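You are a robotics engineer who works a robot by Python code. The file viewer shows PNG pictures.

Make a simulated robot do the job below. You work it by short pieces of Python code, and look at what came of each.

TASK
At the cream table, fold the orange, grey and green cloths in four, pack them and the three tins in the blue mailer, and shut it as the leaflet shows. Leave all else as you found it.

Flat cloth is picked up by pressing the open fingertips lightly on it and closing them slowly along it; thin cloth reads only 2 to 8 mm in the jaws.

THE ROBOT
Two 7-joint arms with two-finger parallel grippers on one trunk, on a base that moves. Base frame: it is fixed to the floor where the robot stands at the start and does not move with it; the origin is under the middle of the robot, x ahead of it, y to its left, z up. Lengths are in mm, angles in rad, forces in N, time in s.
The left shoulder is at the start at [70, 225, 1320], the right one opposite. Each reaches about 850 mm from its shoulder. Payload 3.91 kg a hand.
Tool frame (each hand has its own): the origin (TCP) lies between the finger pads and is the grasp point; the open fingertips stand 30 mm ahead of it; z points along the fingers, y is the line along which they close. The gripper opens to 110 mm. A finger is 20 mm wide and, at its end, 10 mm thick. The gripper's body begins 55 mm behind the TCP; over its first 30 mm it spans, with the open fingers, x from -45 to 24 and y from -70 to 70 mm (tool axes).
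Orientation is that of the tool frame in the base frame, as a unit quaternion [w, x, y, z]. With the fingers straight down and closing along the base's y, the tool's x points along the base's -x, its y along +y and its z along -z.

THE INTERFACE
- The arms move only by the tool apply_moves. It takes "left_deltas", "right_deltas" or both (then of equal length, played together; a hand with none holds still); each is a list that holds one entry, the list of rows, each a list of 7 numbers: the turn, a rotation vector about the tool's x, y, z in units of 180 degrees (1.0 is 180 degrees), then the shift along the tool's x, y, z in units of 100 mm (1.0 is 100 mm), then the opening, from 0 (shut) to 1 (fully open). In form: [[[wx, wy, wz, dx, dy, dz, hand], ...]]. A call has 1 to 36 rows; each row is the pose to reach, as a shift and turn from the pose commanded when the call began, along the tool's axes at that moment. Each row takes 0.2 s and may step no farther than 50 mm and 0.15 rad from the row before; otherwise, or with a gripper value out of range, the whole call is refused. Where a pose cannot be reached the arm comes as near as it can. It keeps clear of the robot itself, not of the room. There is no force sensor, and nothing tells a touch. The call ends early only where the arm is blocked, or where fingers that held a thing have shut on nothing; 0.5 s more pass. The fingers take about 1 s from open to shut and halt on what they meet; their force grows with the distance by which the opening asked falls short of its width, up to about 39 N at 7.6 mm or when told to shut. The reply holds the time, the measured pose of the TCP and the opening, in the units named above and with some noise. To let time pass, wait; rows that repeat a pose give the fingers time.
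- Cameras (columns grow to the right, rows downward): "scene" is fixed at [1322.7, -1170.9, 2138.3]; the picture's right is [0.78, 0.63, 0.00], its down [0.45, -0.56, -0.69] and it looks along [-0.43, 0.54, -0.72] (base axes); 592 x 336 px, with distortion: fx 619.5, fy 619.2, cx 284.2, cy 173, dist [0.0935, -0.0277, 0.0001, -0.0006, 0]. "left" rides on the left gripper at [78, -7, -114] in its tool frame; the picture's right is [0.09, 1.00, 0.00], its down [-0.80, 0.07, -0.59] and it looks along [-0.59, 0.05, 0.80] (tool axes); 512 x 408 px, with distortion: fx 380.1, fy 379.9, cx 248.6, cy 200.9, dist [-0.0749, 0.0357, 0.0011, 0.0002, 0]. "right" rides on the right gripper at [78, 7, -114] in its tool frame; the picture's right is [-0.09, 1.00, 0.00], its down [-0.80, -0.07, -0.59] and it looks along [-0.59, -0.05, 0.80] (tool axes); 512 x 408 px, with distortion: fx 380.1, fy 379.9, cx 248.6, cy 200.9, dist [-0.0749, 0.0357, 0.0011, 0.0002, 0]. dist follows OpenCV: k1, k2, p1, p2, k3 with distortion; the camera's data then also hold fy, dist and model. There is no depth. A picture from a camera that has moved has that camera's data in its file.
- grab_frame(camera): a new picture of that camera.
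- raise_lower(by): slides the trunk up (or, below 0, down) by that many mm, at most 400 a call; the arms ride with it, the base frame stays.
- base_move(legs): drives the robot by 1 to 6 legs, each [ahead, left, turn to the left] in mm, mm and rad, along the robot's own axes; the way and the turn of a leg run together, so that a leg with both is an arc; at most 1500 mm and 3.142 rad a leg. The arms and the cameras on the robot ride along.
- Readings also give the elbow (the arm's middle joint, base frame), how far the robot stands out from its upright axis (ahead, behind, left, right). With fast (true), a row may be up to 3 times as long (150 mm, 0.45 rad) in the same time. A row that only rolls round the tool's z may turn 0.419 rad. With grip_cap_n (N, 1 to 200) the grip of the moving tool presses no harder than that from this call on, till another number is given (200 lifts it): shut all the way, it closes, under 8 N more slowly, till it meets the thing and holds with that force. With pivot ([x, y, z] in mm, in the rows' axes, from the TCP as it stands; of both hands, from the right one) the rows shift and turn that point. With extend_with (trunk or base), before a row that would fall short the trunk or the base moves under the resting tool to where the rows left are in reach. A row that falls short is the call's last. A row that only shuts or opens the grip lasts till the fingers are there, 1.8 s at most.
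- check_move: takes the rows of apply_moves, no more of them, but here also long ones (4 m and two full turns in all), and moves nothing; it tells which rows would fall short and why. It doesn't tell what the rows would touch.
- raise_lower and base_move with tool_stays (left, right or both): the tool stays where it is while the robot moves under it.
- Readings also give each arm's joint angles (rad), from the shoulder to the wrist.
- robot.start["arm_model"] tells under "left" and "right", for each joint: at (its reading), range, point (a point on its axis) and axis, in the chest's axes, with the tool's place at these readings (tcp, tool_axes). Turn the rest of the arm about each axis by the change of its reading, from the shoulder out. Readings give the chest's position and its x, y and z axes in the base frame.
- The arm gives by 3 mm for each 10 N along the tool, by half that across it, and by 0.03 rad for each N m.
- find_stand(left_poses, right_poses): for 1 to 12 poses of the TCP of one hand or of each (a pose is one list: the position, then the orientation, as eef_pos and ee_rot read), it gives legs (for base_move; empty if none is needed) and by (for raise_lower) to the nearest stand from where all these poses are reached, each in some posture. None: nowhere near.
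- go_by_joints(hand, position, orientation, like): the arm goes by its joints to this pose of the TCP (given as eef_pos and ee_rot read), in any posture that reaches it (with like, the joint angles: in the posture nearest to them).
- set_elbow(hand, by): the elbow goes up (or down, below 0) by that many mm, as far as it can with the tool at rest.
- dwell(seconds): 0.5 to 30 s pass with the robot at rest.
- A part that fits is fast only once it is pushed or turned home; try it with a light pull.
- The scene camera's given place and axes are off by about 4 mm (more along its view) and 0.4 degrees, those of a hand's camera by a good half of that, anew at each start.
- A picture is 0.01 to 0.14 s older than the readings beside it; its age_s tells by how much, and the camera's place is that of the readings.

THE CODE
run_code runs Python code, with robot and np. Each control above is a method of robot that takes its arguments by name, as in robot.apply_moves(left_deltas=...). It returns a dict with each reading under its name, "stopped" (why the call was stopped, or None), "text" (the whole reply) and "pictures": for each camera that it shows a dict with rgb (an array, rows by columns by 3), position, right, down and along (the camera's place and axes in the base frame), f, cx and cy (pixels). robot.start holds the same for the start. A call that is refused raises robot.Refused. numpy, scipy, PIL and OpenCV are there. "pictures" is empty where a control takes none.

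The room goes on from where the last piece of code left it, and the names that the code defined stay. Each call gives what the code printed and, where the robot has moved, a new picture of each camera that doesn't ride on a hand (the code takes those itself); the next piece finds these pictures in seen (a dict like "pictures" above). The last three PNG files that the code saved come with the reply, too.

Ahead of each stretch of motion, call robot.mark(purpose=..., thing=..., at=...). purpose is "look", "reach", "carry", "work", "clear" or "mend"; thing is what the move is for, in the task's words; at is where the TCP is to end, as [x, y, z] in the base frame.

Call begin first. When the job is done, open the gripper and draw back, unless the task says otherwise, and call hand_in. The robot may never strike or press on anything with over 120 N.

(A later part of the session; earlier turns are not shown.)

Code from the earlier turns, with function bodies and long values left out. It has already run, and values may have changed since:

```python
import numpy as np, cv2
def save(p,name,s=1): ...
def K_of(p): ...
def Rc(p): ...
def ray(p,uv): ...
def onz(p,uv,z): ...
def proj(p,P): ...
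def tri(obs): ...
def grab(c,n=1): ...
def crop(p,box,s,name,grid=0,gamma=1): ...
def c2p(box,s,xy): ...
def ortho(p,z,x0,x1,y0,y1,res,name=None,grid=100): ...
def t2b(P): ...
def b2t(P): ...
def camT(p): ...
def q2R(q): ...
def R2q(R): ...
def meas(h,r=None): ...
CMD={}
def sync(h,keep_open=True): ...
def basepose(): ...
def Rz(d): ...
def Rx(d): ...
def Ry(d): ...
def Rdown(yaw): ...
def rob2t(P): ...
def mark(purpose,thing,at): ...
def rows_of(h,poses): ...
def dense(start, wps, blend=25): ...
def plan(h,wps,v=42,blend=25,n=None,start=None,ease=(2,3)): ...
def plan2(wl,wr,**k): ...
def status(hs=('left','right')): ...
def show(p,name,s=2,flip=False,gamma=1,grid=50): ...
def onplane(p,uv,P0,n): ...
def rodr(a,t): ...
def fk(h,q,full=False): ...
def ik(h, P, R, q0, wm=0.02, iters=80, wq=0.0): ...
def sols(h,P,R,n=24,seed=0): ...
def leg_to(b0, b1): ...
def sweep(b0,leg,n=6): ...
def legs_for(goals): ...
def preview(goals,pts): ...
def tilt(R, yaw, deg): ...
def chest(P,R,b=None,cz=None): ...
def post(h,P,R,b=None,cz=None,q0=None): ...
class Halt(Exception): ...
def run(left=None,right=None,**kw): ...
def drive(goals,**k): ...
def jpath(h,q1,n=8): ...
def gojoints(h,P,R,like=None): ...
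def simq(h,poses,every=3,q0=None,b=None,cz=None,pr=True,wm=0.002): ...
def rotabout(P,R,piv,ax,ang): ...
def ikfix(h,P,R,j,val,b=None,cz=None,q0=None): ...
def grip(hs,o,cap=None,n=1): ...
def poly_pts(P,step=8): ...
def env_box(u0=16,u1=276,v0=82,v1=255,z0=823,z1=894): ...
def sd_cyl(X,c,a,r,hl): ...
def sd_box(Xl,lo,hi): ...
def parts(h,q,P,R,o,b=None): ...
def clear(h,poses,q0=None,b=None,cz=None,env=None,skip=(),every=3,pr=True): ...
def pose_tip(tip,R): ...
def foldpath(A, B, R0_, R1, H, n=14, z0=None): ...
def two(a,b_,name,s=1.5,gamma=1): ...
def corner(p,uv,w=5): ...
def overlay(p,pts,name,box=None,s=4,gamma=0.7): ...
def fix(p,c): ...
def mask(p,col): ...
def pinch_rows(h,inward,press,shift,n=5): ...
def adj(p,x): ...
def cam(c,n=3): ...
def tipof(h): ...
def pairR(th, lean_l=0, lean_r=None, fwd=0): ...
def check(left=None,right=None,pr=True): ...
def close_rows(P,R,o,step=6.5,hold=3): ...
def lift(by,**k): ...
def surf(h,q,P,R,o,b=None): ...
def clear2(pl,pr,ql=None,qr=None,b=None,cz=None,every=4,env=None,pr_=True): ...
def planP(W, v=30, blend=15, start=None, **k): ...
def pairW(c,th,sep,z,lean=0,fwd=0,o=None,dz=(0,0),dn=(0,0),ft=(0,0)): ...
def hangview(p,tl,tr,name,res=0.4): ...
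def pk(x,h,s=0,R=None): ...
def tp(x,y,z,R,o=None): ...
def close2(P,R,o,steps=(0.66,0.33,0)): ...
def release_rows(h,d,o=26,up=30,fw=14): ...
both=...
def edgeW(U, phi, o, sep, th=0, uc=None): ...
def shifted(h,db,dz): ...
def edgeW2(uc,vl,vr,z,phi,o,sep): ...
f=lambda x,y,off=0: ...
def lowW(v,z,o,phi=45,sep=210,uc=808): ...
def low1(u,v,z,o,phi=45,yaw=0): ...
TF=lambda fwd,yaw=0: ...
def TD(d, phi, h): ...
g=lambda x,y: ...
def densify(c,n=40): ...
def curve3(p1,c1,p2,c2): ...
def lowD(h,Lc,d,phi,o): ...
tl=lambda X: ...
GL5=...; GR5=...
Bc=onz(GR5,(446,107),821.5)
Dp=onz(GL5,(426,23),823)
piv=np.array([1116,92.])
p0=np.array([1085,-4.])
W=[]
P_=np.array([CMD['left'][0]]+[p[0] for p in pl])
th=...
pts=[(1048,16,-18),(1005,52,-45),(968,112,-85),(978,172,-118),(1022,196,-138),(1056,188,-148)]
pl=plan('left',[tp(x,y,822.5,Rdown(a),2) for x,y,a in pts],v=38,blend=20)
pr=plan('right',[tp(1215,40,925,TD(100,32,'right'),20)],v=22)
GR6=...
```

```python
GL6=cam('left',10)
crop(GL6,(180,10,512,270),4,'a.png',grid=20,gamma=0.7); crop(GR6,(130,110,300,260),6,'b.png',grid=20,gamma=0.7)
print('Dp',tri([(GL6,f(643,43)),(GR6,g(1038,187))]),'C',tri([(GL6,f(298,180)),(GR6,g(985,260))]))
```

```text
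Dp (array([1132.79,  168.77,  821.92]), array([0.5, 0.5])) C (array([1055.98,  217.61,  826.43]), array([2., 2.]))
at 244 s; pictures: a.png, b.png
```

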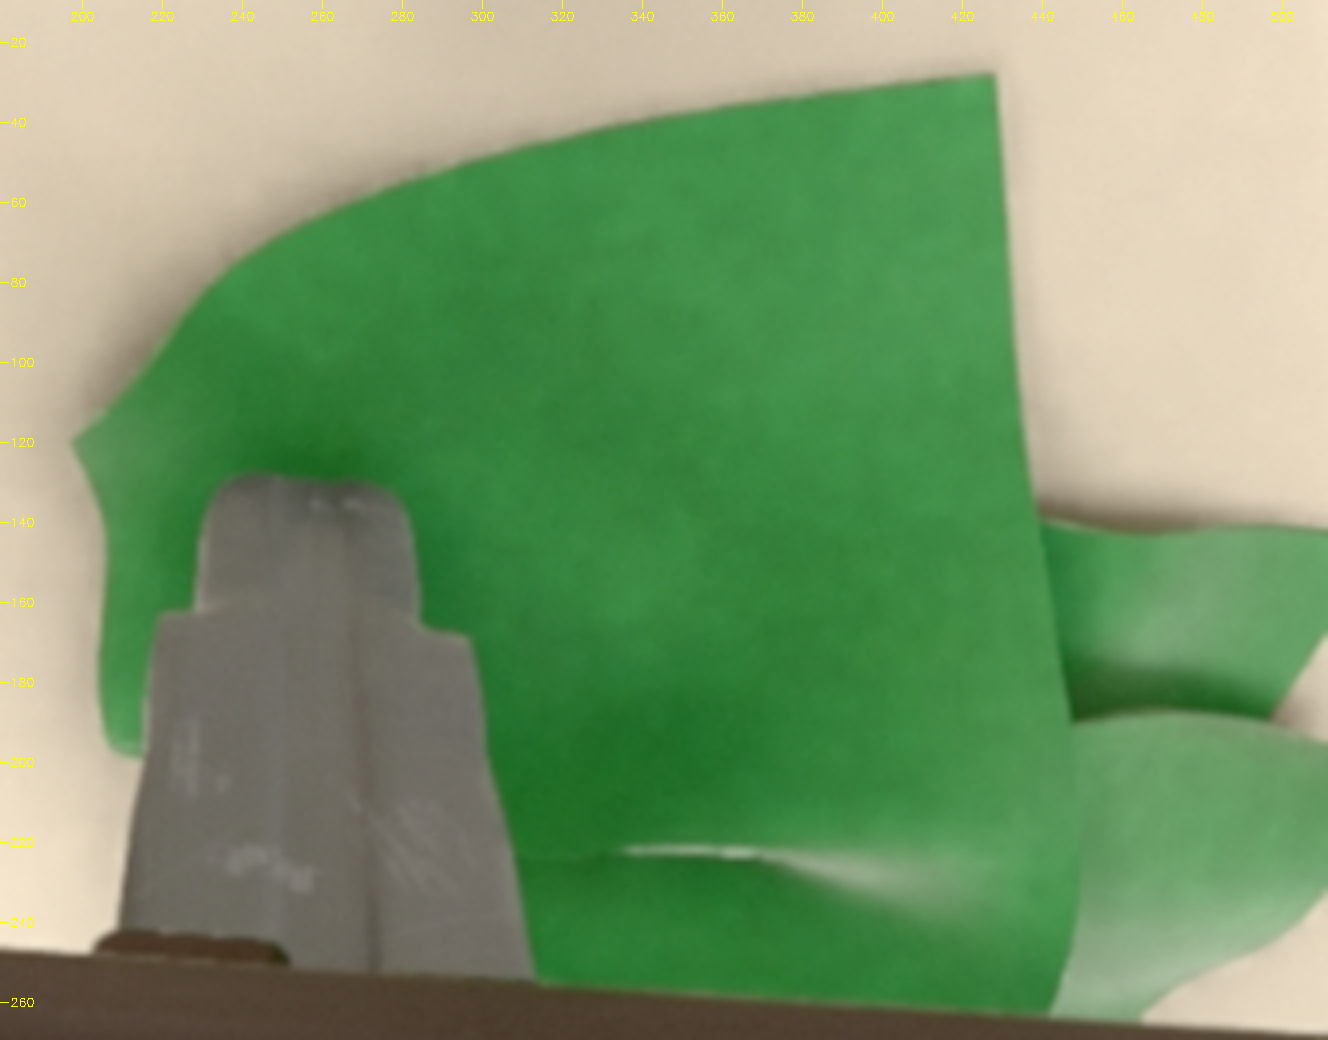

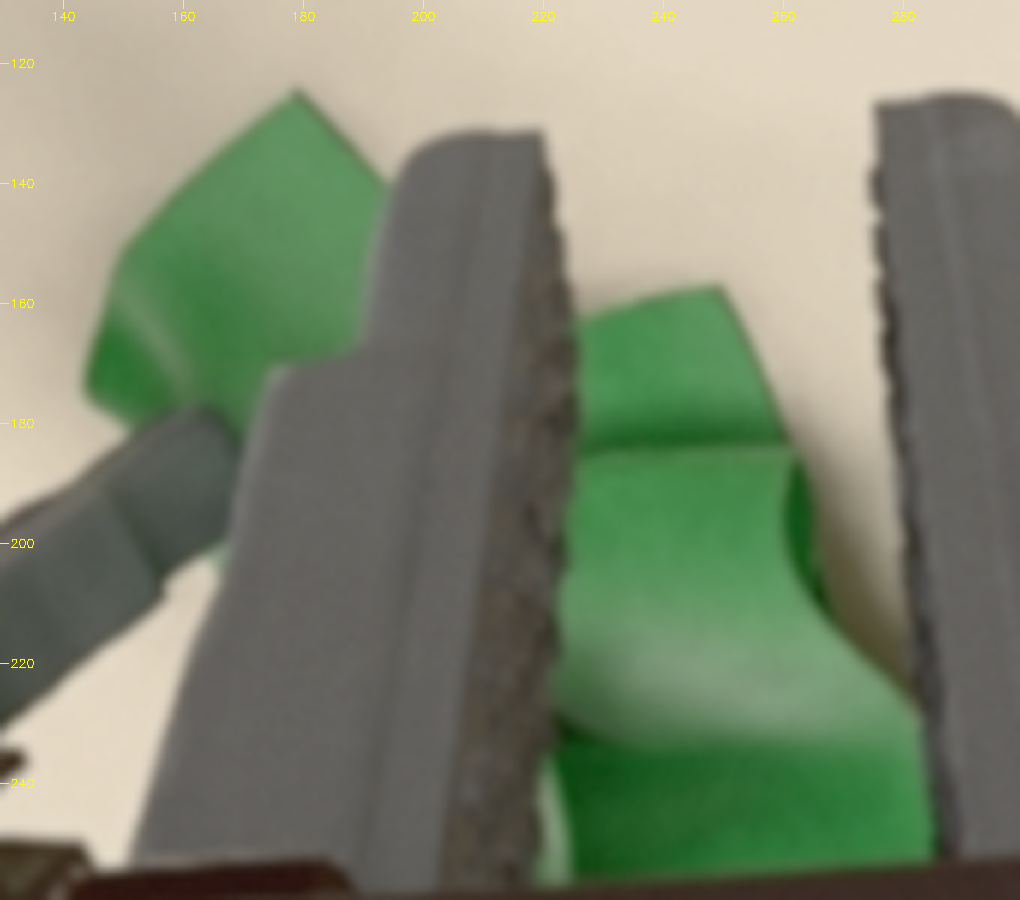

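```python
def halve(P): 
    Q=P[1::2]
    return Q if len(P)%2==0 else Q+[P[-1]]
pl=halve(plan('left',[tp(1054,184,875,Rdown(-140),20),tp(1015,130,915,TF(8,-75),70),tp(972,75,925,TF(18),90)],v=40,blend=20))
clear2(pl,[CMD['right']],every=3)
mark('reach','green cloth',pl[-1][0])
if check(pl):
    run(pl,fast=True)
    GL7=cam('left',6); GR7=cam('right',5); two(GL7,GR7,'lr.png',gamma=0.8); ortho(GL7,823,880,1200,-20,280,0.35,'o.png',grid=20)
```

```text
0 [1054.  184.  898.] [ 0.85 -0.04 -0.94  0.66 -1.18 -0.88 -2.19] e 0.0 m 0.28
   3 [1027.  144.  932.] [ 0.57  0.12 -0.69  1.18 -1.38 -1.17 -1.27] e 0.0 m 0.08
   6 [1001.  106.  948.] [ 0.26  0.13 -0.45  1.54 -1.35 -1.4  -0.66] e 0.0 m 0.11
   9 [976.  71. 953.] [ 0.03  0.3  -0.51  1.85 -0.86 -1.4  -0.26] e 0.0 m 0.61
   10 [972.  66. 954.] [ 0.01  0.34 -0.53  1.88 -0.78 -1.4  -0.19] e 0.0 m 0.61
left rows 11 clear {'box': (535.7, 'elbow', 10), 'lid': (531.9, 'elbow', 2), 'leaf': (318.3, 'body', 0)} min margin 0.01 max err 0.0 j6min -1.41
   0 [1218.   24.  950.] [-0.51  0.45 -0.37  2.13  0.05 -0.96 -1.2 ] e 0.0 m 0.39
   3 [1218.   24.  950.] [-0.51  0.46 -0.37  2.13  0.05 -0.96 -1.19] e 0.0 m 0.39
   6 [1218.   24.  950.] [-0.5   0.48 -0.38  2.13  0.05 -0.96 -1.17] e 0.0 m 0.39
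   9 [1218.   24.  950.] [-0.5   0.49 -0.39  2.13  0.05 -0.97 -1.16] e 0.0 m 0.39
   10 [1218.   24.  950.] [-0.49  0.49 -0.39  2.13  0.05 -0.97 -1.15] e 0.0 m 0.39
right rows 11 clear {'box': (905.8, 'body', 10), 'lid': (875.7, 'body', 10), 'leaf': (559.8, 'f-', 10)} min margin 0.39 max err 0.0 j6min -0.97
arm-arm (100.2, 'body', 4) camera index -1.38 -0.65
every row is in reach
left pos [971.77  65.91 953.  ] err [-0.23  0.18 -0.53] rot err [ 0.1  0.1 -0.1] open 91.0 elbow [ 744.04 -262.49 1122.  ] q [-0.04, 0.34, -0.541, 1.911, -0.559, -1.405, -0.393]
t 246.4 base [1061.51 -340.05] 89.91 chest z 1408.9 stopped None
at 246 s; pictures: scene, lr.png, o.png
```

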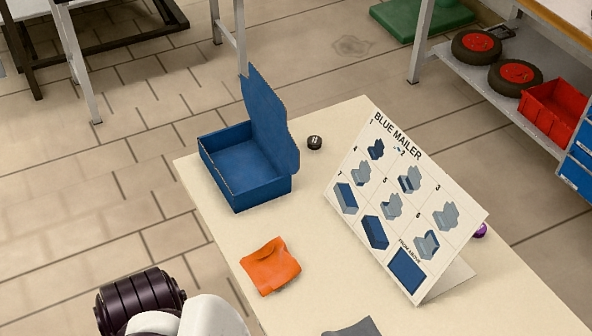

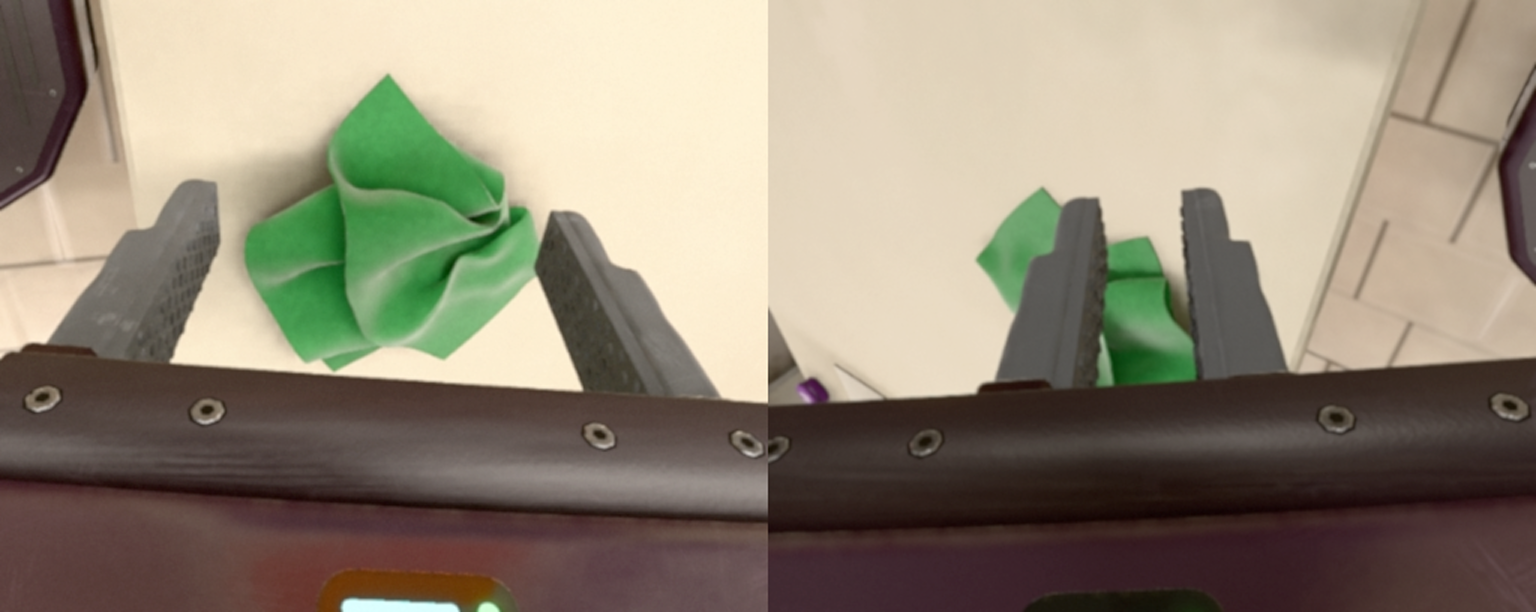

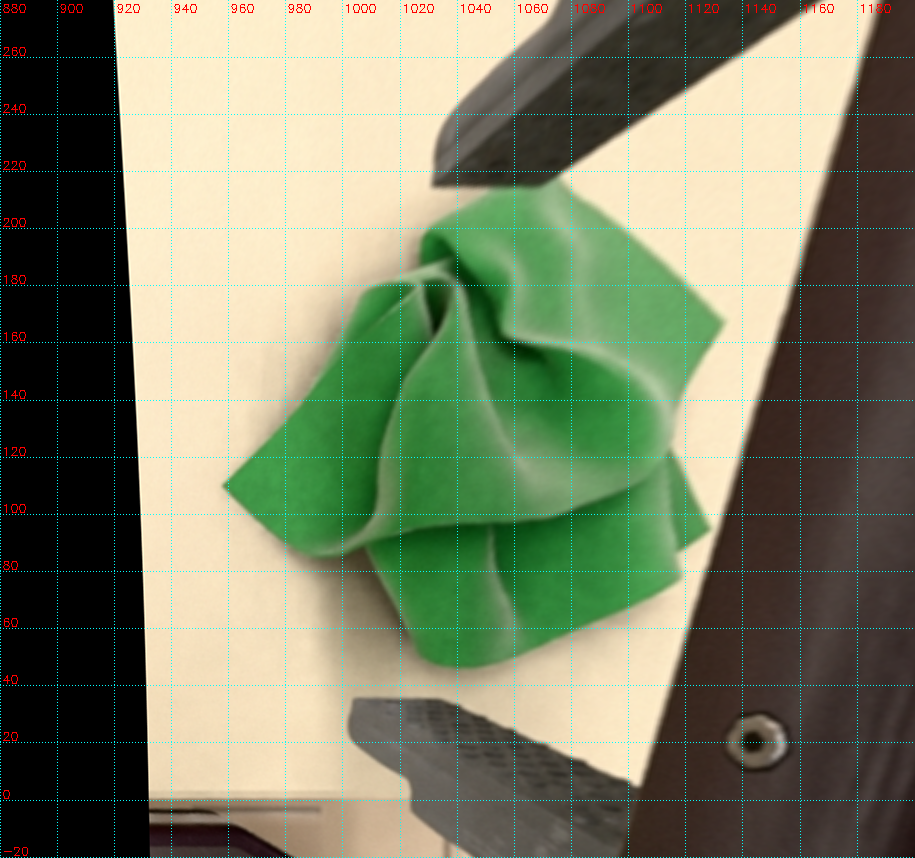

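```python
Bc=onz(GL7,f(388,73),822); print('B',Bc,'Dp',tri([(GL7,f(444,359)),(GR7,g(1043,187))]))
pB=Bc[:2]+18*np.array([.7,.72])+16*np.array([.72,-.68]); pD=np.array([1133,168.5])+18*np.array([-.77,.64])+16*np.array([-.55,-.84]); print(pB,pD)
RB=tilt(Rdown(-44),0,3); RD=tilt(Rdown(230),180,3)
a0,b0=plan2([tp(pB[0]-6,pB[1]-4,870,RB,4),tp(*pB,838,RB,0),tp(*pB,820.8,RB,0)],[tp(pD[0]+12,pD[1]-8,880,RD,4),tp(*pD,838,RD,0),tp(*pD,820.8,RD,0)],v=36,blend=10,ease=(2,4))
a1,b1=planP([(tp(952,78,820.8,Rdown(-15),0),tp(1152,112,820.8,Rdown(198),0)),(tp(955,-4,820.8,Rdown(0),0),tp(1165,-4,820.8,Rdown(180),0))],v=26,blend=25,start=(a0[-1],b0[-1]))
clear2(a0+a1,b0+b1,every=4); print(len(a0),len(a1)); check(a0+a1,b0+b1)
```

```text
B [957.77 110.6  822.  ] Dp (array([1133.08,  166.49,  822.18]), array([1.3, 1.3]))
[981.89 112.68] [1110.34  166.58]
   0 [972.  68. 950.] [-0.04  0.3  -0.5   1.88 -0.6  -1.41 -0.44] e 0.0 m 0.6
   4 [973.  91. 921.] [ 0.04  0.06 -0.26  1.62 -0.93 -1.45 -0.84] e 0.0 m 0.46
   8 [979. 112. 873.] [ 0.22  0.05 -0.3   1.27 -0.96 -1.37 -1.1 ] e 0.0 m 0.45
   12 [975. 107. 851.] [ 0.21  0.09 -0.36  1.24 -0.85 -1.31 -1.07] e 0.0 m 0.49
   16 [959.  87. 851.] [ 0.11  0.09 -0.32  1.35 -0.74 -1.37 -0.92] e 0.0 m 0.49
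   20 [953.  42. 851.] [-0.06  0.12 -0.33  1.53 -0.63 -1.41 -0.75] e 0.0 m 0.52
   24 [955.  -4. 851.] [-0.19  0.17 -0.38  1.66 -0.55 -1.4  -0.63] e 0.0 m 0.57
left rows 25 clear {'box': (550.6, 'elbow', 0), 'lid': (550.3, 'j5', 10), 'leaf': (264.7, 'cam', 10)} min margin 0.4 max err 0.0 j6min -1.49
   0 [1212.   32.  948.] [-0.47  0.42 -0.35  2.1  -0.03 -1.01 -1.2 ] e 0.0 m 0.42
   4 [1160.  107.  925.] [-0.04  0.05 -0.2   1.68 -0.63 -1.37 -1.34] e 0.0 m 0.45
   8 [1114.  165.  874.] [ 0.36 -0.05 -0.31  1.06 -0.64 -1.37 -1.5 ] e 0.0 m 0.35
   12 [1119.  157.  851.] [ 0.35 -0.03 -0.36  1.03 -0.57 -1.31 -1.45] e 0.0 m 0.38
   16 [1142.  126.  851.] [ 0.2   0.01 -0.33  1.22 -0.47 -1.38 -1.25] e 0.0 m 0.41
   20 [1158.   61.  851.] [-0.04  0.06 -0.34  1.49 -0.36 -1.43 -1.05] e 0.0 m 0.46
   24 [1165.   -4.  851.] [-0.23  0.14 -0.38  1.68 -0.26 -1.41 -0.91] e 0.0 m 0.54
right rows 25 clear {'box': (770.3, 'body', 10), 'lid': (728.1, 'body', 9), 'leaf': (369.0, 'body', 10)} min margin 0.34 max err 0.0 j6min -1.49
arm-arm (24.4, 'body', 10) camera index -1.31 -1.17
11 14
every row is in reach
at 246 s; pictures: scene
```

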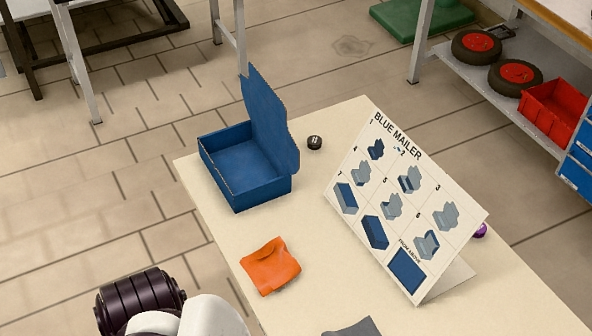

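```python
mark('reach','green cloth',a0[-1][0])
run(a0,b0)
GL8=cam('left',3); GR8=cam('right',3); two(GL8,GR8,'lr0.png',gamma=0.8)
ez=[meas(h)[0][2]-CMD[h][0][2] for h in ('left','right')]; print(ez)
if min(ez)>0.4:
    mark('work','green cloth',a1[-1][0]); run(a1,b1)
    GL9=cam('left',5); GR9=cam('right',5); two(GL9,GR9,'lr.png',gamma=0.8); both(GL9,GR9,822,900,1220,-70,130,'o.png',res=0.5)
```

```text
left pos [979.59 113.3  851.9 ] err [-0.73  0.62  1.14] rot err [ 0.1  0.1 -0.1] open 0.0 elbow [ 812.04 -174.83 1124.  ] q [0.255, 0.101, -0.398, 1.215, -0.925, -1.276, -1.063]
right pos [1112.11  167.29  852.6 ] err [0.2  0.71 1.84] rot err [ 0.4 -0.3  0. ] open 0.0 elbow [1266.76 -142.2  1137.  ] q [0.375, -0.035, -0.367, 1.004, -0.567, -1.304, -1.538]
t 249.0 base [1061.51 -340.05] 89.91 chest z 1409.1 stopped None
[np.float64(1.1411139573627906), np.float64(1.8411139573629498)]
left pos [954.56  -3.04 851.6 ] err [-0.44  0.96  0.8 ] rot err [-0.2  0.2  0. ] open 0.0 elbow [ 788.1  -301.87 1114.  ] q [-0.176, 0.18, -0.374, 1.663, -0.628, -1.403, -0.546]
right pos [1164.14   -2.52  851.9 ] err [-0.86  1.48  1.1 ] rot err [ 0.1 -0.1  0. ] open 0.0 elbow [1318.62 -320.64 1115.  ] q [-0.236, 0.141, -0.398, 1.696, -0.216, -1.419, -0.941]
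t 252.2 base [1061.51 -340.05] 89.91 chest z 1408.9 stopped None
at 252 s; pictures: scene, lr0.png, lr.png, o.png
```

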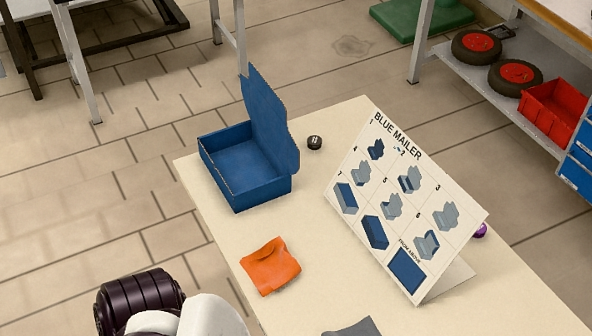

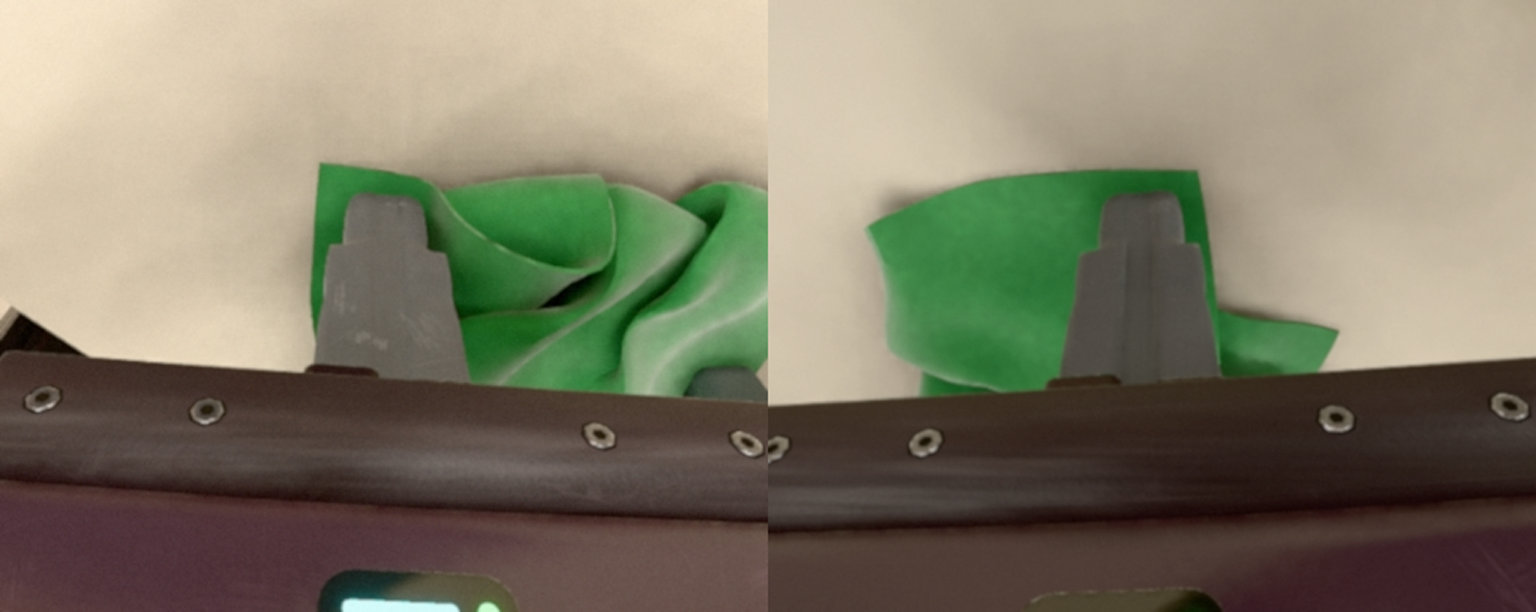

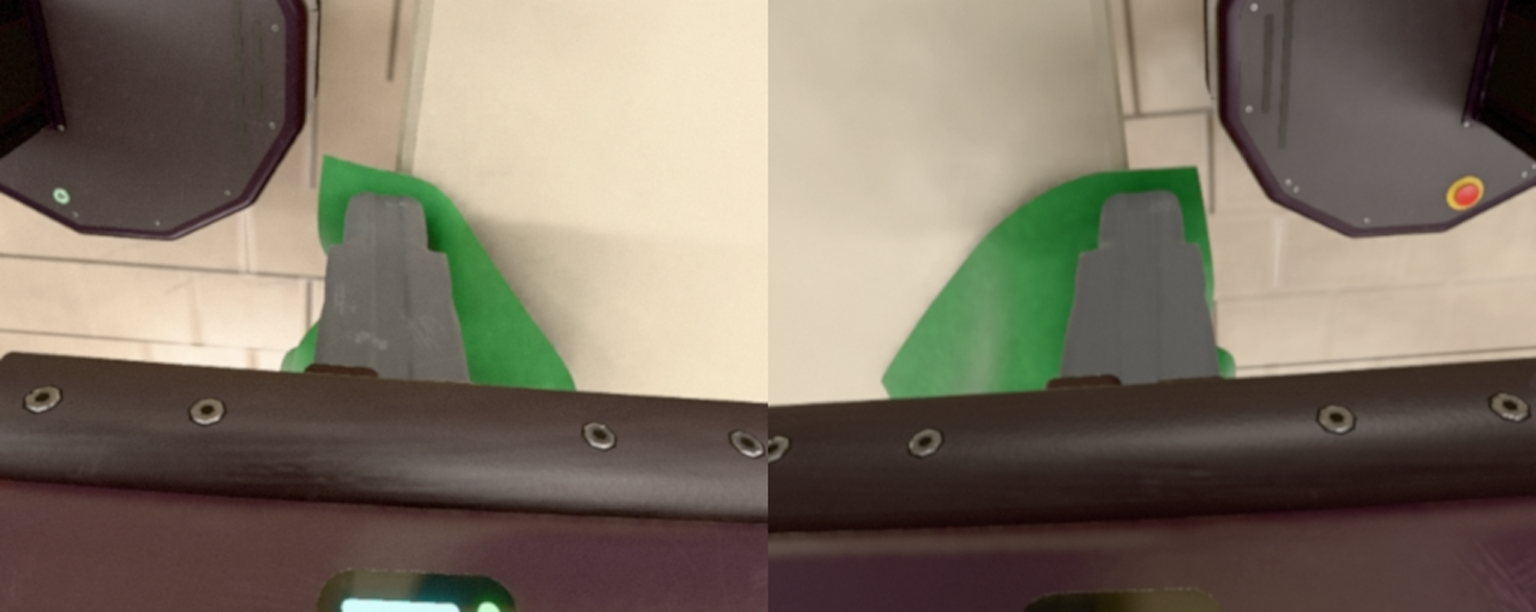

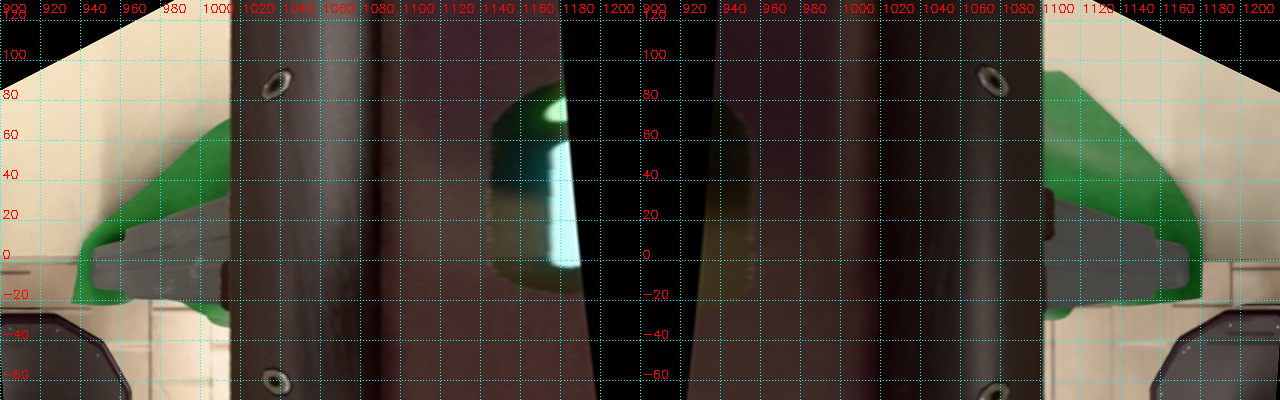

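```python
pr=plan('right',[tp(1165,-4,846,Rdown(180),20),tp(1165,-10,852,TF(22,180),60),low1(1165,-36,808,80,45,180)],v=40,blend=10)
clear2([CMD['left']],pr,every=4)
mark('reach','green cloth',pr[-1][0])
if check(None,pr):
    run(None,pr)
    GR10=cam('right',5); show(GR10,'r.png',2,gamma=0.8); ortho(GR10,822,1000,1220,-70,130,0.3,'o.png',grid=20)
```

```text
0 [955.  -4. 851.] [-0.17  0.18 -0.38  1.65 -0.63 -1.4  -0.55] e 0.0 m 0.58
   4 [955.  -4. 851.] [-0.17  0.18 -0.38  1.65 -0.63 -1.4  -0.55] e 0.0 m 0.58
   8 [955.  -4. 851.] [-0.17  0.18 -0.38  1.65 -0.62 -1.4  -0.55] e 0.0 m 0.58
left rows 9 clear {'box': (586.4, 'cam', 0), 'lid': (585.6, 'cam', 0), 'leaf': (368.1, 'body', 0)} min margin 0.58 max err 0.0 j6min -1.4
   0 [1165.   -4.  865.] [-0.25  0.12 -0.37  1.73 -0.23 -1.45 -0.95] e 0.0 m 0.53
   4 [1165.  -22.  876.] [-0.05  0.67 -1.13  1.9   0.42 -1.07 -0.72] e 0.0 m 0.61
   8 [1165.  -29.  857.] [ 0.05  0.61 -1.51  1.7   1.03 -0.73 -0.9 ] e 0.0 m 0.44
right rows 9 clear {'box': (840.8, 'j6', 0), 'lid': (815.2, 'j6', 0), 'leaf': (496.4, 'body', 0)} min margin 0.44 max err 0.0 j6min -1.45
arm-arm (82.8, 'j6', 1) camera index -1.25 -1.13
every row is in reach
right pos [1165.55  -28.54  857.1 ] err [ 0.55  0.39 -0.4 ] rot err [ 0.2  0.1 -0.2] open 81.1 elbow [1435.06 -274.78 1148.  ] q [-0.031, 0.592, -1.414, 1.705, 1.019, -0.677, -0.963]
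t 255.0 base [1061.51 -340.05] 89.91 chest z 1408.3 stopped None
at 255 s; pictures: scene, r.png, o.png
```

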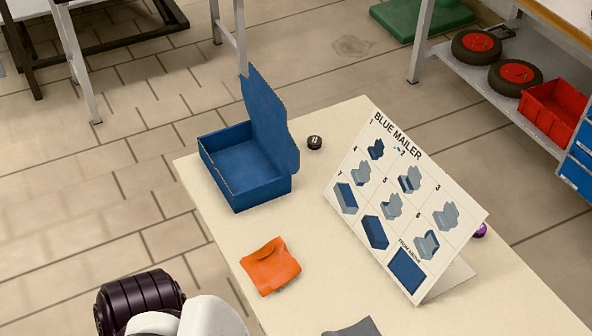

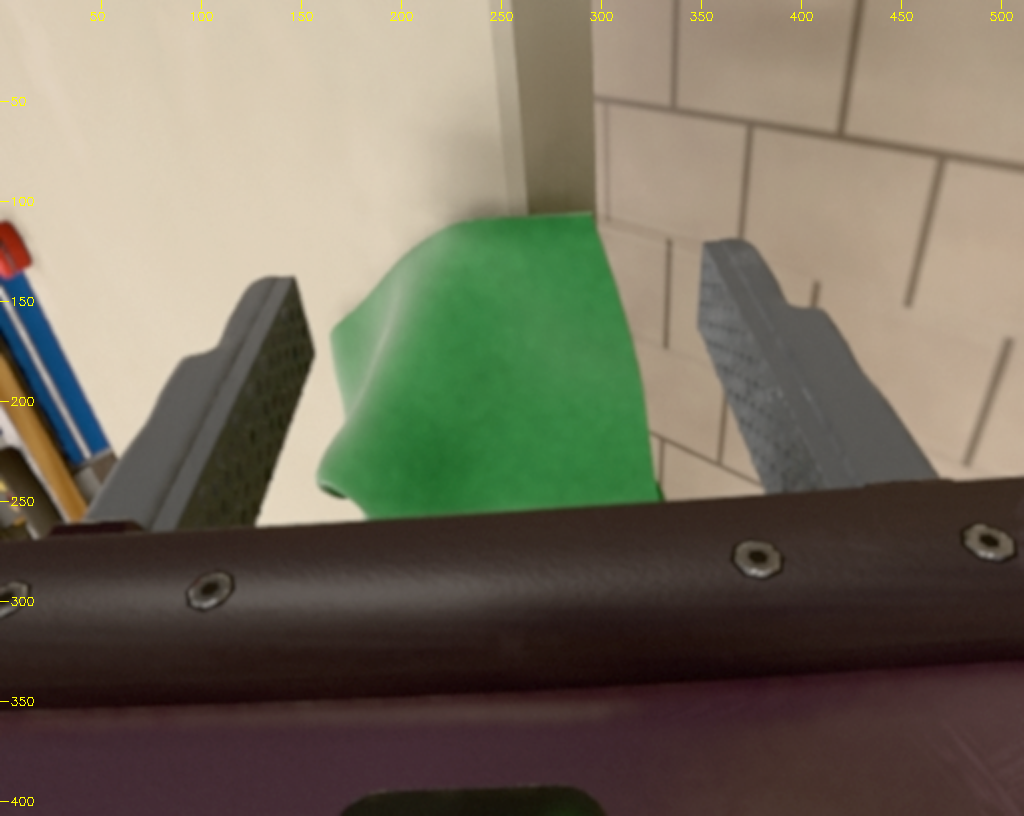

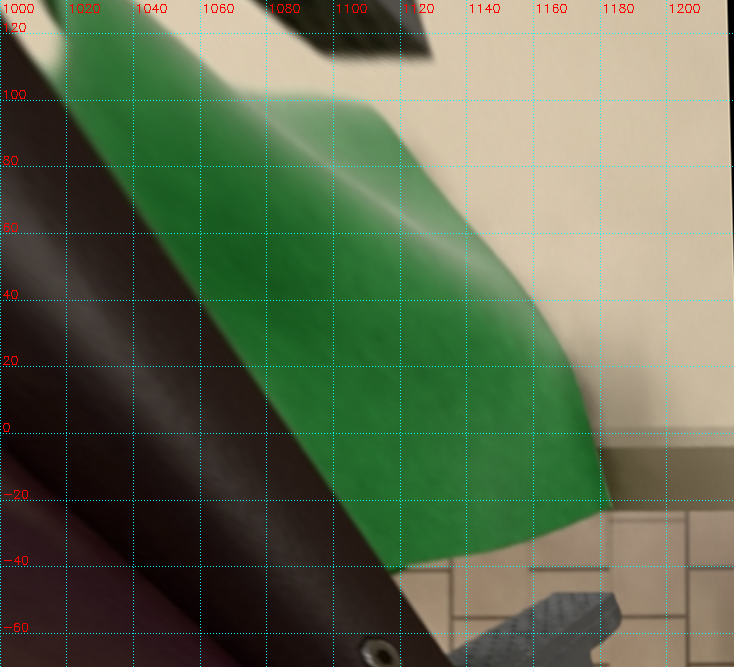

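```python
def scoop(u,yaw): return [low1(u,-27,796,78,45,yaw),low1(u,-15,785,74,45,yaw),low1(u,-6,781,72,45,yaw),low1(u,-5,793,62,45,yaw),low1(u,-5,805,48,45,yaw),low1(u,-5,815,34,45,yaw),low1(u,-4,822,18,45,yaw),low1(u,-2,827,0,45,yaw)]
pr=scoop(1164,180)
pl=[CMD['left']]*7+plan('left',[tp(955,-4,846,Rdown(0),20),tp(955,-10,852,TF(22),60),low1(955,-36,808,80,45,0)],v=40,blend=10)
clear2(pl,pr,every=5)
mark('reach','green cloth',pr[-1][0])
if check(pl,pr):
    run(pl,pr)
    GL11=cam('left',5); GR11=cam('right',5); two(GL11,GR11,'lr.png',gamma=0.8); ortho(GL11,822,900,1120,-70,130,0.3,'o.png',grid=20)
```

```text
0 [955.  -4. 851.] [-0.17  0.18 -0.38  1.66 -0.63 -1.4  -0.55] e 0.0 m 0.58
   5 [955.  -4. 851.] [-0.17  0.18 -0.38  1.66 -0.63 -1.4  -0.55] e 0.0 m 0.58
   10 [955. -19. 879.] [-0.01  0.67 -0.99  1.91 -0.13 -1.18 -0.33] e 0.0 m 0.6
   15 [955. -29. 857.] [ 0.37  0.6  -1.92  1.68  1.13 -0.91 -0.69] e 0.0 m 0.33
left rows 16 clear {'box': (478.1, 'elbow', 12), 'lid': (492.0, 'elbow', 13), 'leaf': (368.1, 'body', 0)} min margin 0.33 max err 0.0 j6min -1.45
   0 [1164.  -21.  845.] [-0.02  0.57 -1.4   1.65  0.95 -0.67 -0.91] e 0.0 m 0.51
   5 [1164.  -14.  848.] [-0.02  0.57 -1.38  1.66  0.94 -0.68 -0.92] e 0.0 m 0.53
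   10 [1164.  -23.  848.] [-0.04  0.57 -1.37  1.66  0.96 -0.66 -0.94] e 0.0 m 0.51
   15 [1164.  -23.  848.] [-0.05  0.57 -1.36  1.66  0.96 -0.66 -0.95] e 0.0 m 0.51
right rows 16 clear {'box': (847.4, 'body', 2), 'lid': (836.8, 'body', 2), 'leaf': (510.6, 'f-', 2)} min margin 0.5 max err 0.0 j6min -0.68
arm-arm (78.3, 'j6', 14) camera index -1.29 -0.36
every row is in reach
left pos [954.81 -29.14 857.1 ] err [-0.19 -0.21 -0.4 ] rot err [-0.   0.1 -0.1] open 80.6 elbow [ 678.78 -205.24 1159.  ] q [0.264, 0.609, -1.792, 1.684, 1.121, -0.846, -0.771]
right pos [1164.05  -22.52  849.2 ] err [0.05 0.69 0.99] rot err [ 0.1 -0.2  0. ] open 1.8 elbow [1431.09 -273.28 1147.  ] q [-0.026, 0.574, -1.398, 1.665, 0.983, -0.668, -0.944]
t 259.7 base [1061.51 -340.05] 89.91 chest z 1408.9 stopped None
at 260 s; pictures: scene, lr.png, o.png
```

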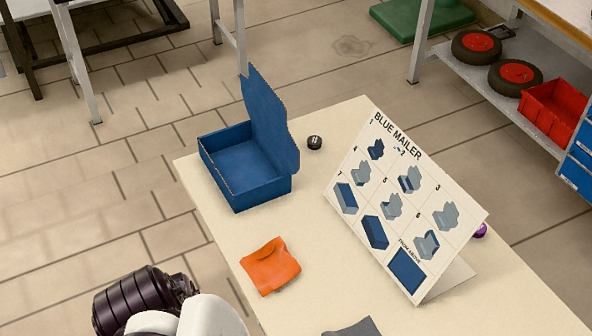

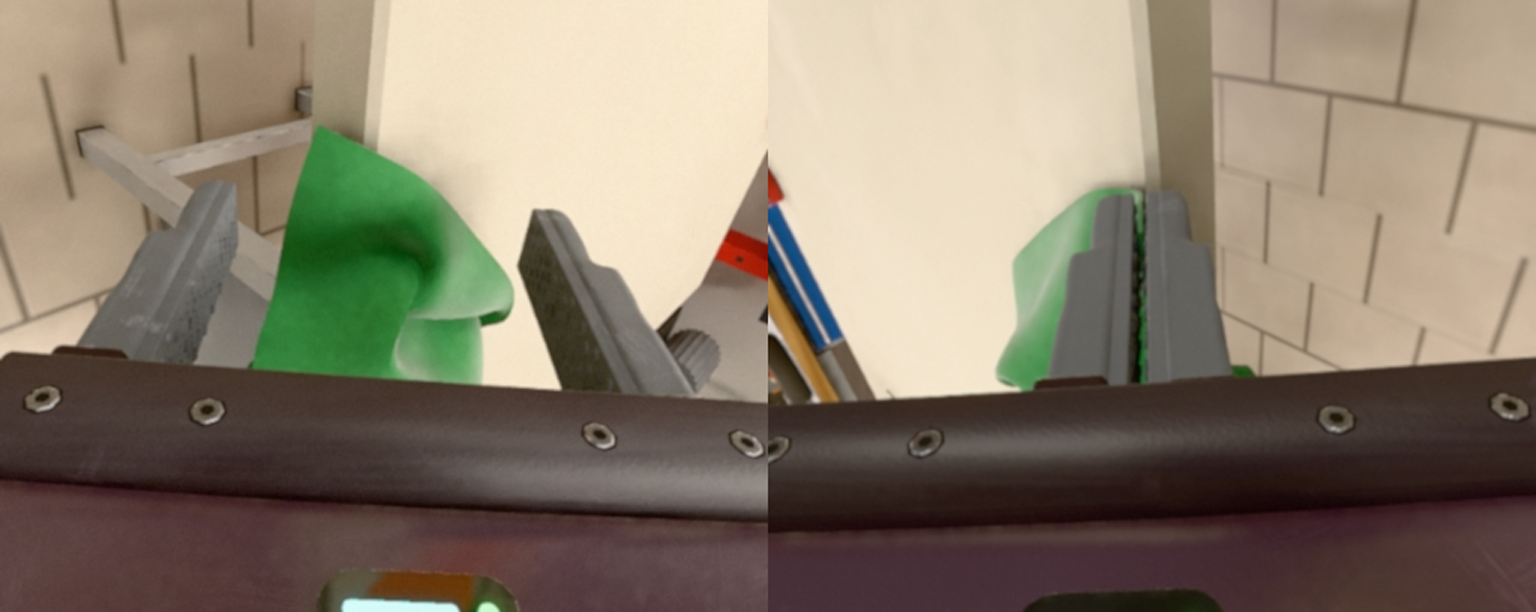

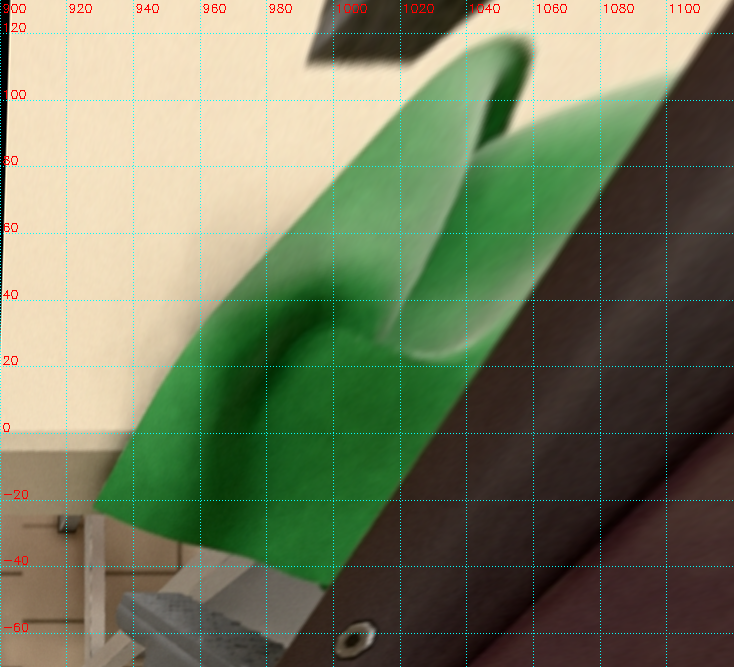

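```python
pl=scoop(953,0)
mark('reach','green cloth',pl[-1][0])
if check(pl):
    run(pl)
    GL12=cam('left',5); show(GL12,'l.png',2,gamma=0.8)
W=[pairW((1058,-4),0,214,900,0,45,0),pairW((1058,-15),0,216,1000,0,50,0),pairW((1058,-40),0,216,1040,0,52,0)]
pl,pr=planP(W,v=36,blend=25); clear2(pl,pr,every=3); check(pl,pr)
```

```text
every row is in reach
left pos [953.25 -22.28 848.4 ] err [0.25 0.94 0.19] rot err [-0.2  0.  -0.1] open 1.8 elbow [ 679.19 -206.15 1159.  ] q [0.257, 0.607, -1.761, 1.653, 1.059, -0.833, -0.728]
t 261.6 base [1061.51 -340.05] 89.91 chest z 1409.0 stopped None
   0 [953. -24. 861.] [ 0.26  0.62 -1.76  1.7   1.09 -0.85 -0.77] e 0.0 m 0.38
   3 [951. -29. 949.] [ 0.24  0.68 -1.75  2.    1.39 -0.89 -1.16] e 0.0 m 0.08
   6 [ 950.  -49. 1036.] [-0.23  0.63 -1.35  2.3   1.46 -0.61 -1.69] e 0.0 m 0.01
   8 [ 950.  -64. 1058.] [-0.4   0.58 -1.27  2.39  1.43 -0.48 -1.8 ] e 0.0 m 0.04
left rows 9 clear {'box': (485.1, 'elbow', 2), 'lid': (508.0, 'elbow', 2), 'leaf': (400.7, 'f+', 0)} min margin 0.0 max err 0.4 j6min -0.9
   0 [1164.  -24.  861.] [-0.03  0.59 -1.39  1.71  0.99 -0.69 -0.96] e 0.0 m 0.48
   3 [1165.  -29.  949.] [-0.06  0.66 -1.4   2.02  1.22 -0.76 -1.27] e 0.0 m 0.25
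   6 [1166.  -49. 1036.] [-0.24  0.62 -1.34  2.3   1.44 -0.6  -1.68] e 0.0 m 0.02
   8 [1166.  -64. 1058.] [-0.39  0.58 -1.27  2.38  1.42 -0.49 -1.8 ] e 0.0 m 0.05
right rows 9 clear {'box': (851.1, 'body', 0), 'lid': (843.0, 'body', 0), 'leaf': (539.9, 'f-', 0)} min margin 0.02 max err 0.0 j6min -0.76
arm-arm (79.5, 'j6', 0) camera index -0.58 -0.44
left hand would fall short: row 9 (row 9: the arm would meet the robot's body; short by 11.0 mm and 0.0 rad; the last pose is in reach with the trunk moved by -450.0 mm; with extend_with the robot looks for a place from which the rows are in reach)
right hand would fall short: row 8, 9 (row 8: the arm would meet the robot's body; short by 7.0 mm and 0.0 rad; no clear posture reaches the last pose from here; it does with the base 0.0 mm ahead and 100.0 to the left; it does with the tool turned by [0.244, -0.105, 0.0] rad about the base axes; with extend_with the robot looks for a place from which the rows are in reach)
at 262 s; pictures: scene, l.png
```

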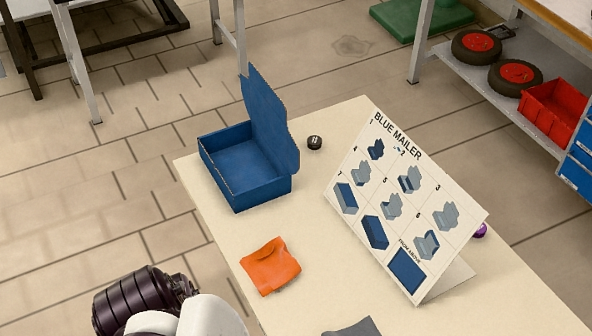

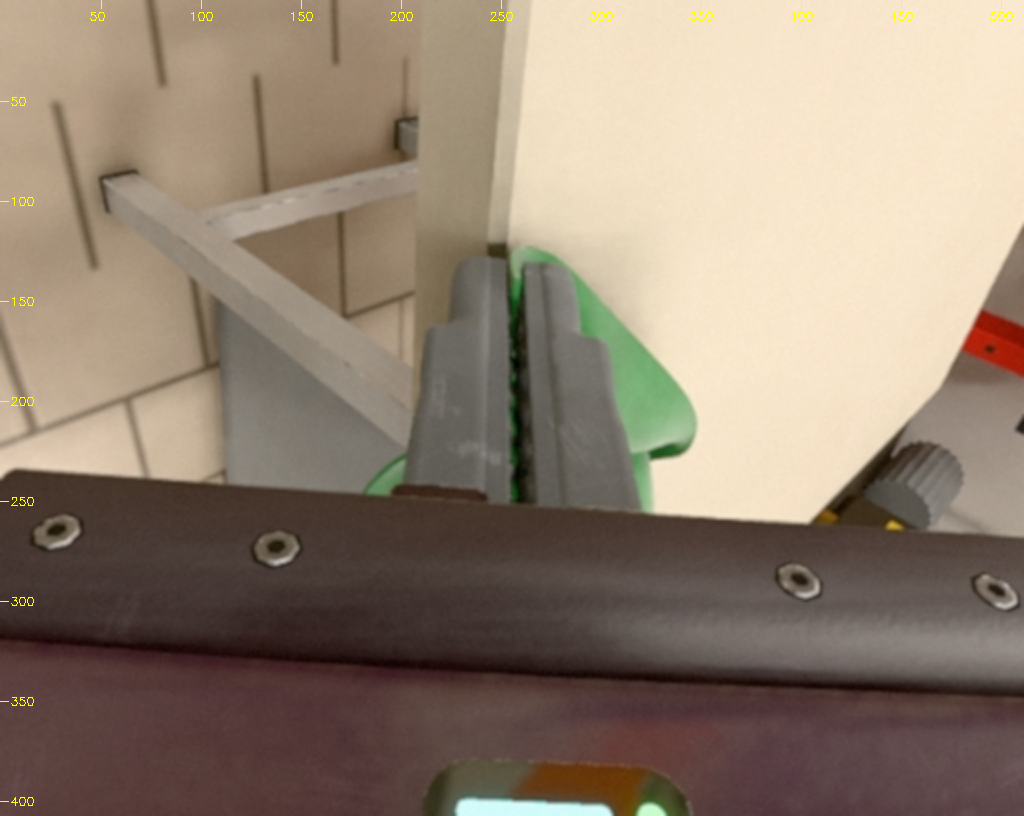

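```python
for z,v_,t_ in ((975,-36,28),(985,-30,35),(960,-45,20)):
    W=[pairW((1058,-2),0,214,895,0,38,0),pairW((1058,-12),0,216,z-15,0,t_+2,0),pairW((1058,v_),0,216,z,0,t_,0)]
    pl,pr=planP(W,v=34,blend=25); clear2(pl,pr,every=30); check(pl,pr)
```

```text
0 [953. -23. 862.] [ 0.26  0.63 -1.75  1.72  1.05 -0.87 -0.76] e 0.0 m 0.42
   6 [ 950.  -50. 1001.] [ 0.56  0.82 -1.87  2.3   1.07 -1.4  -0.86] e 0.0 m 0.21
left rows 7 clear {'box': (475.7, 'elbow', 4), 'lid': (470.0, 'elbow', 6), 'leaf': (400.2, 'f+', 0)} min margin 0.21 max err 0.0 j6min -1.4
   0 [1164.  -23.  862.] [-0.03  0.6  -1.38  1.73  0.96 -0.72 -0.96] e 0.0 m 0.5
   6 [1166.  -50. 1001.] [ 0.55  0.72 -1.9   2.26  1.44 -1.41 -1.19] e 0.0 m 0.03
right rows 7 clear {'box': (850.8, 'body', 0), 'lid': (839.5, 'body', 3), 'leaf': (539.5, 'f-', 0)} min margin 0.0 max err 0.4 j6min -1.41
arm-arm (79.8, 'j6', 0) camera index -1.08 -1.09
every row is in reach
   0 [953. -23. 860.] [ 0.26  0.63 -1.75  1.71  1.05 -0.86 -0.75] e 0.0 m 0.41
   7 [ 950.  -47. 1010.] [-0.19  0.56 -1.23  2.28  1.47 -0.99 -1.79] e 0.6 m 0.0
left rows 8 clear {'box': (478.3, 'elbow', 4), 'lid': (491.4, 'elbow', 4), 'leaf': (400.2, 'f+', 0)} min margin 0.0 max err 9.9 j6min -1.15
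   0 [1164.  -23.  860.] [-0.03  0.6  -1.38  1.72  0.96 -0.71 -0.95] e 0.0 m 0.5
   7 [1166.  -47. 1010.] [-0.17  0.56 -1.24  2.28  1.47 -1.   -1.78] e 0.1 m 0.0
right rows 8 clear {'box': (850.7, 'body', 0), 'lid': (840.3, 'body', 2), 'leaf': (539.4, 'f-', 0)} min margin 0.0 max err 0.1 j6min -1.04
arm-arm (79.7, 'j6', 0) camera index -0.83 -0.72
every row is in reach
   0 [953. -23. 861.] [ 0.26  0.63 -1.75  1.71  1.05 -0.87 -0.75] e 0.0 m 0.41
   7 [950. -55. 988.] [-0.13  0.79 -0.99  2.31  0.27 -1.41 -0.66] e 0.0 m 0.2
left rows 8 clear {'box': (477.4, 'elbow', 3), 'lid': (497.8, 'elbow', 2), 'leaf': (400.2, 'f+', 0)} min margin 0.2 max err 0.0 j6min -1.41
   0 [1164.  -23.  861.] [-0.03  0.6  -1.38  1.72  0.96 -0.72 -0.96] e 0.0 m 0.5
   7 [1166.  -55.  988.] [-0.06  0.76 -1.15  2.29  0.67 -1.42 -0.97] e 0.0 m 0.23
right rows 8 clear {'box': (850.8, 'body', 0), 'lid': (836.3, 'body', 4), 'leaf': (539.5, 'f-', 0)} min margin 0.23 max err 0.0 j6min -1.42
arm-arm (79.7, 'j6', 0) camera index -1.2 -1.1
every row is in reach
at 262 s; pictures: scene
```

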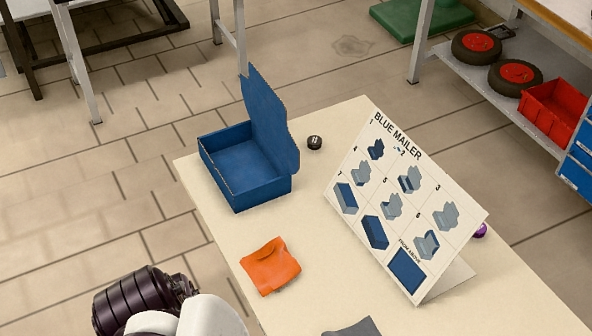

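```python
W=[pairW((1058,-2),0,214,890,0,32,0),pairW((1058,-12),0,216,948,0,21,0),pairW((1058,-45),0,216,960,0,19,0)]
pl,pr=planP(W,v=34,blend=25); clear2(pl,pr,every=3)
mark('work','green cloth',pl[-1][0])
if check(pl,pr):
    run(pl,pr)
    GL13=cam('left',3); GR13=cam('right',3); two(GL13,GR13,'lr.png',gamma=0.8)
```

```text
0 [953. -22. 861.] [ 0.27  0.64 -1.73  1.73  1.01 -0.89 -0.74] e 0.0 m 0.45
   3 [950. -21. 953.] [ 0.03  0.8  -1.12  2.16  0.25 -1.28 -0.55] e 0.0 m 0.35
   6 [950. -55. 988.] [-0.2   0.74 -0.87  2.31  0.09 -1.43 -0.59] e 0.0 m 0.2
left rows 7 clear {'box': (477.8, 'elbow', 2), 'lid': (500.7, 'elbow', 2), 'leaf': (399.9, 'f+', 0)} min margin 0.2 max err 0.0 j6min -1.43
   0 [1164.  -22.  861.] [-0.02  0.6  -1.37  1.74  0.94 -0.74 -0.95] e 0.0 m 0.53
   3 [1166.  -21.  953.] [-0.09  0.7  -1.06  2.14  0.56 -1.26 -0.93] e 0.0 m 0.37
   6 [1166.  -55.  988.] [-0.13  0.74 -1.04  2.29  0.52 -1.43 -0.9 ] e 0.0 m 0.22
right rows 7 clear {'box': (850.5, 'body', 0), 'lid': (835.3, 'body', 3), 'leaf': (539.3, 'f-', 0)} min margin 0.22 max err 0.0 j6min -1.43
arm-arm (80.1, 'j6', 0) camera index -1.25 -1.11
every row is in reach
left pos [949.93 -54.59 987.8 ] err [-0.07  0.18 -0.57] rot err [-0.  -0.  -0.1] open 1.8 elbow [ 639.96 -301.69 1183.  ] q [-0.204, 0.756, -0.857, 2.314, 0.009, -1.419, -0.504]
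right pos [1166.26  -54.21  987.8 ] err [ 0.26  0.55 -0.57] rot err [ 0.2  0.1 -0.2] open 1.8 elbow [1477.42 -278.73 1179.  ] q [-0.08, 0.757, -1.105, 2.295, 0.593, -1.429, -0.922]
t 263.6 base [1061.51 -340.05] 89.91 chest z 1409.1 stopped None
at 267 s; pictures: scene, lr.png
```

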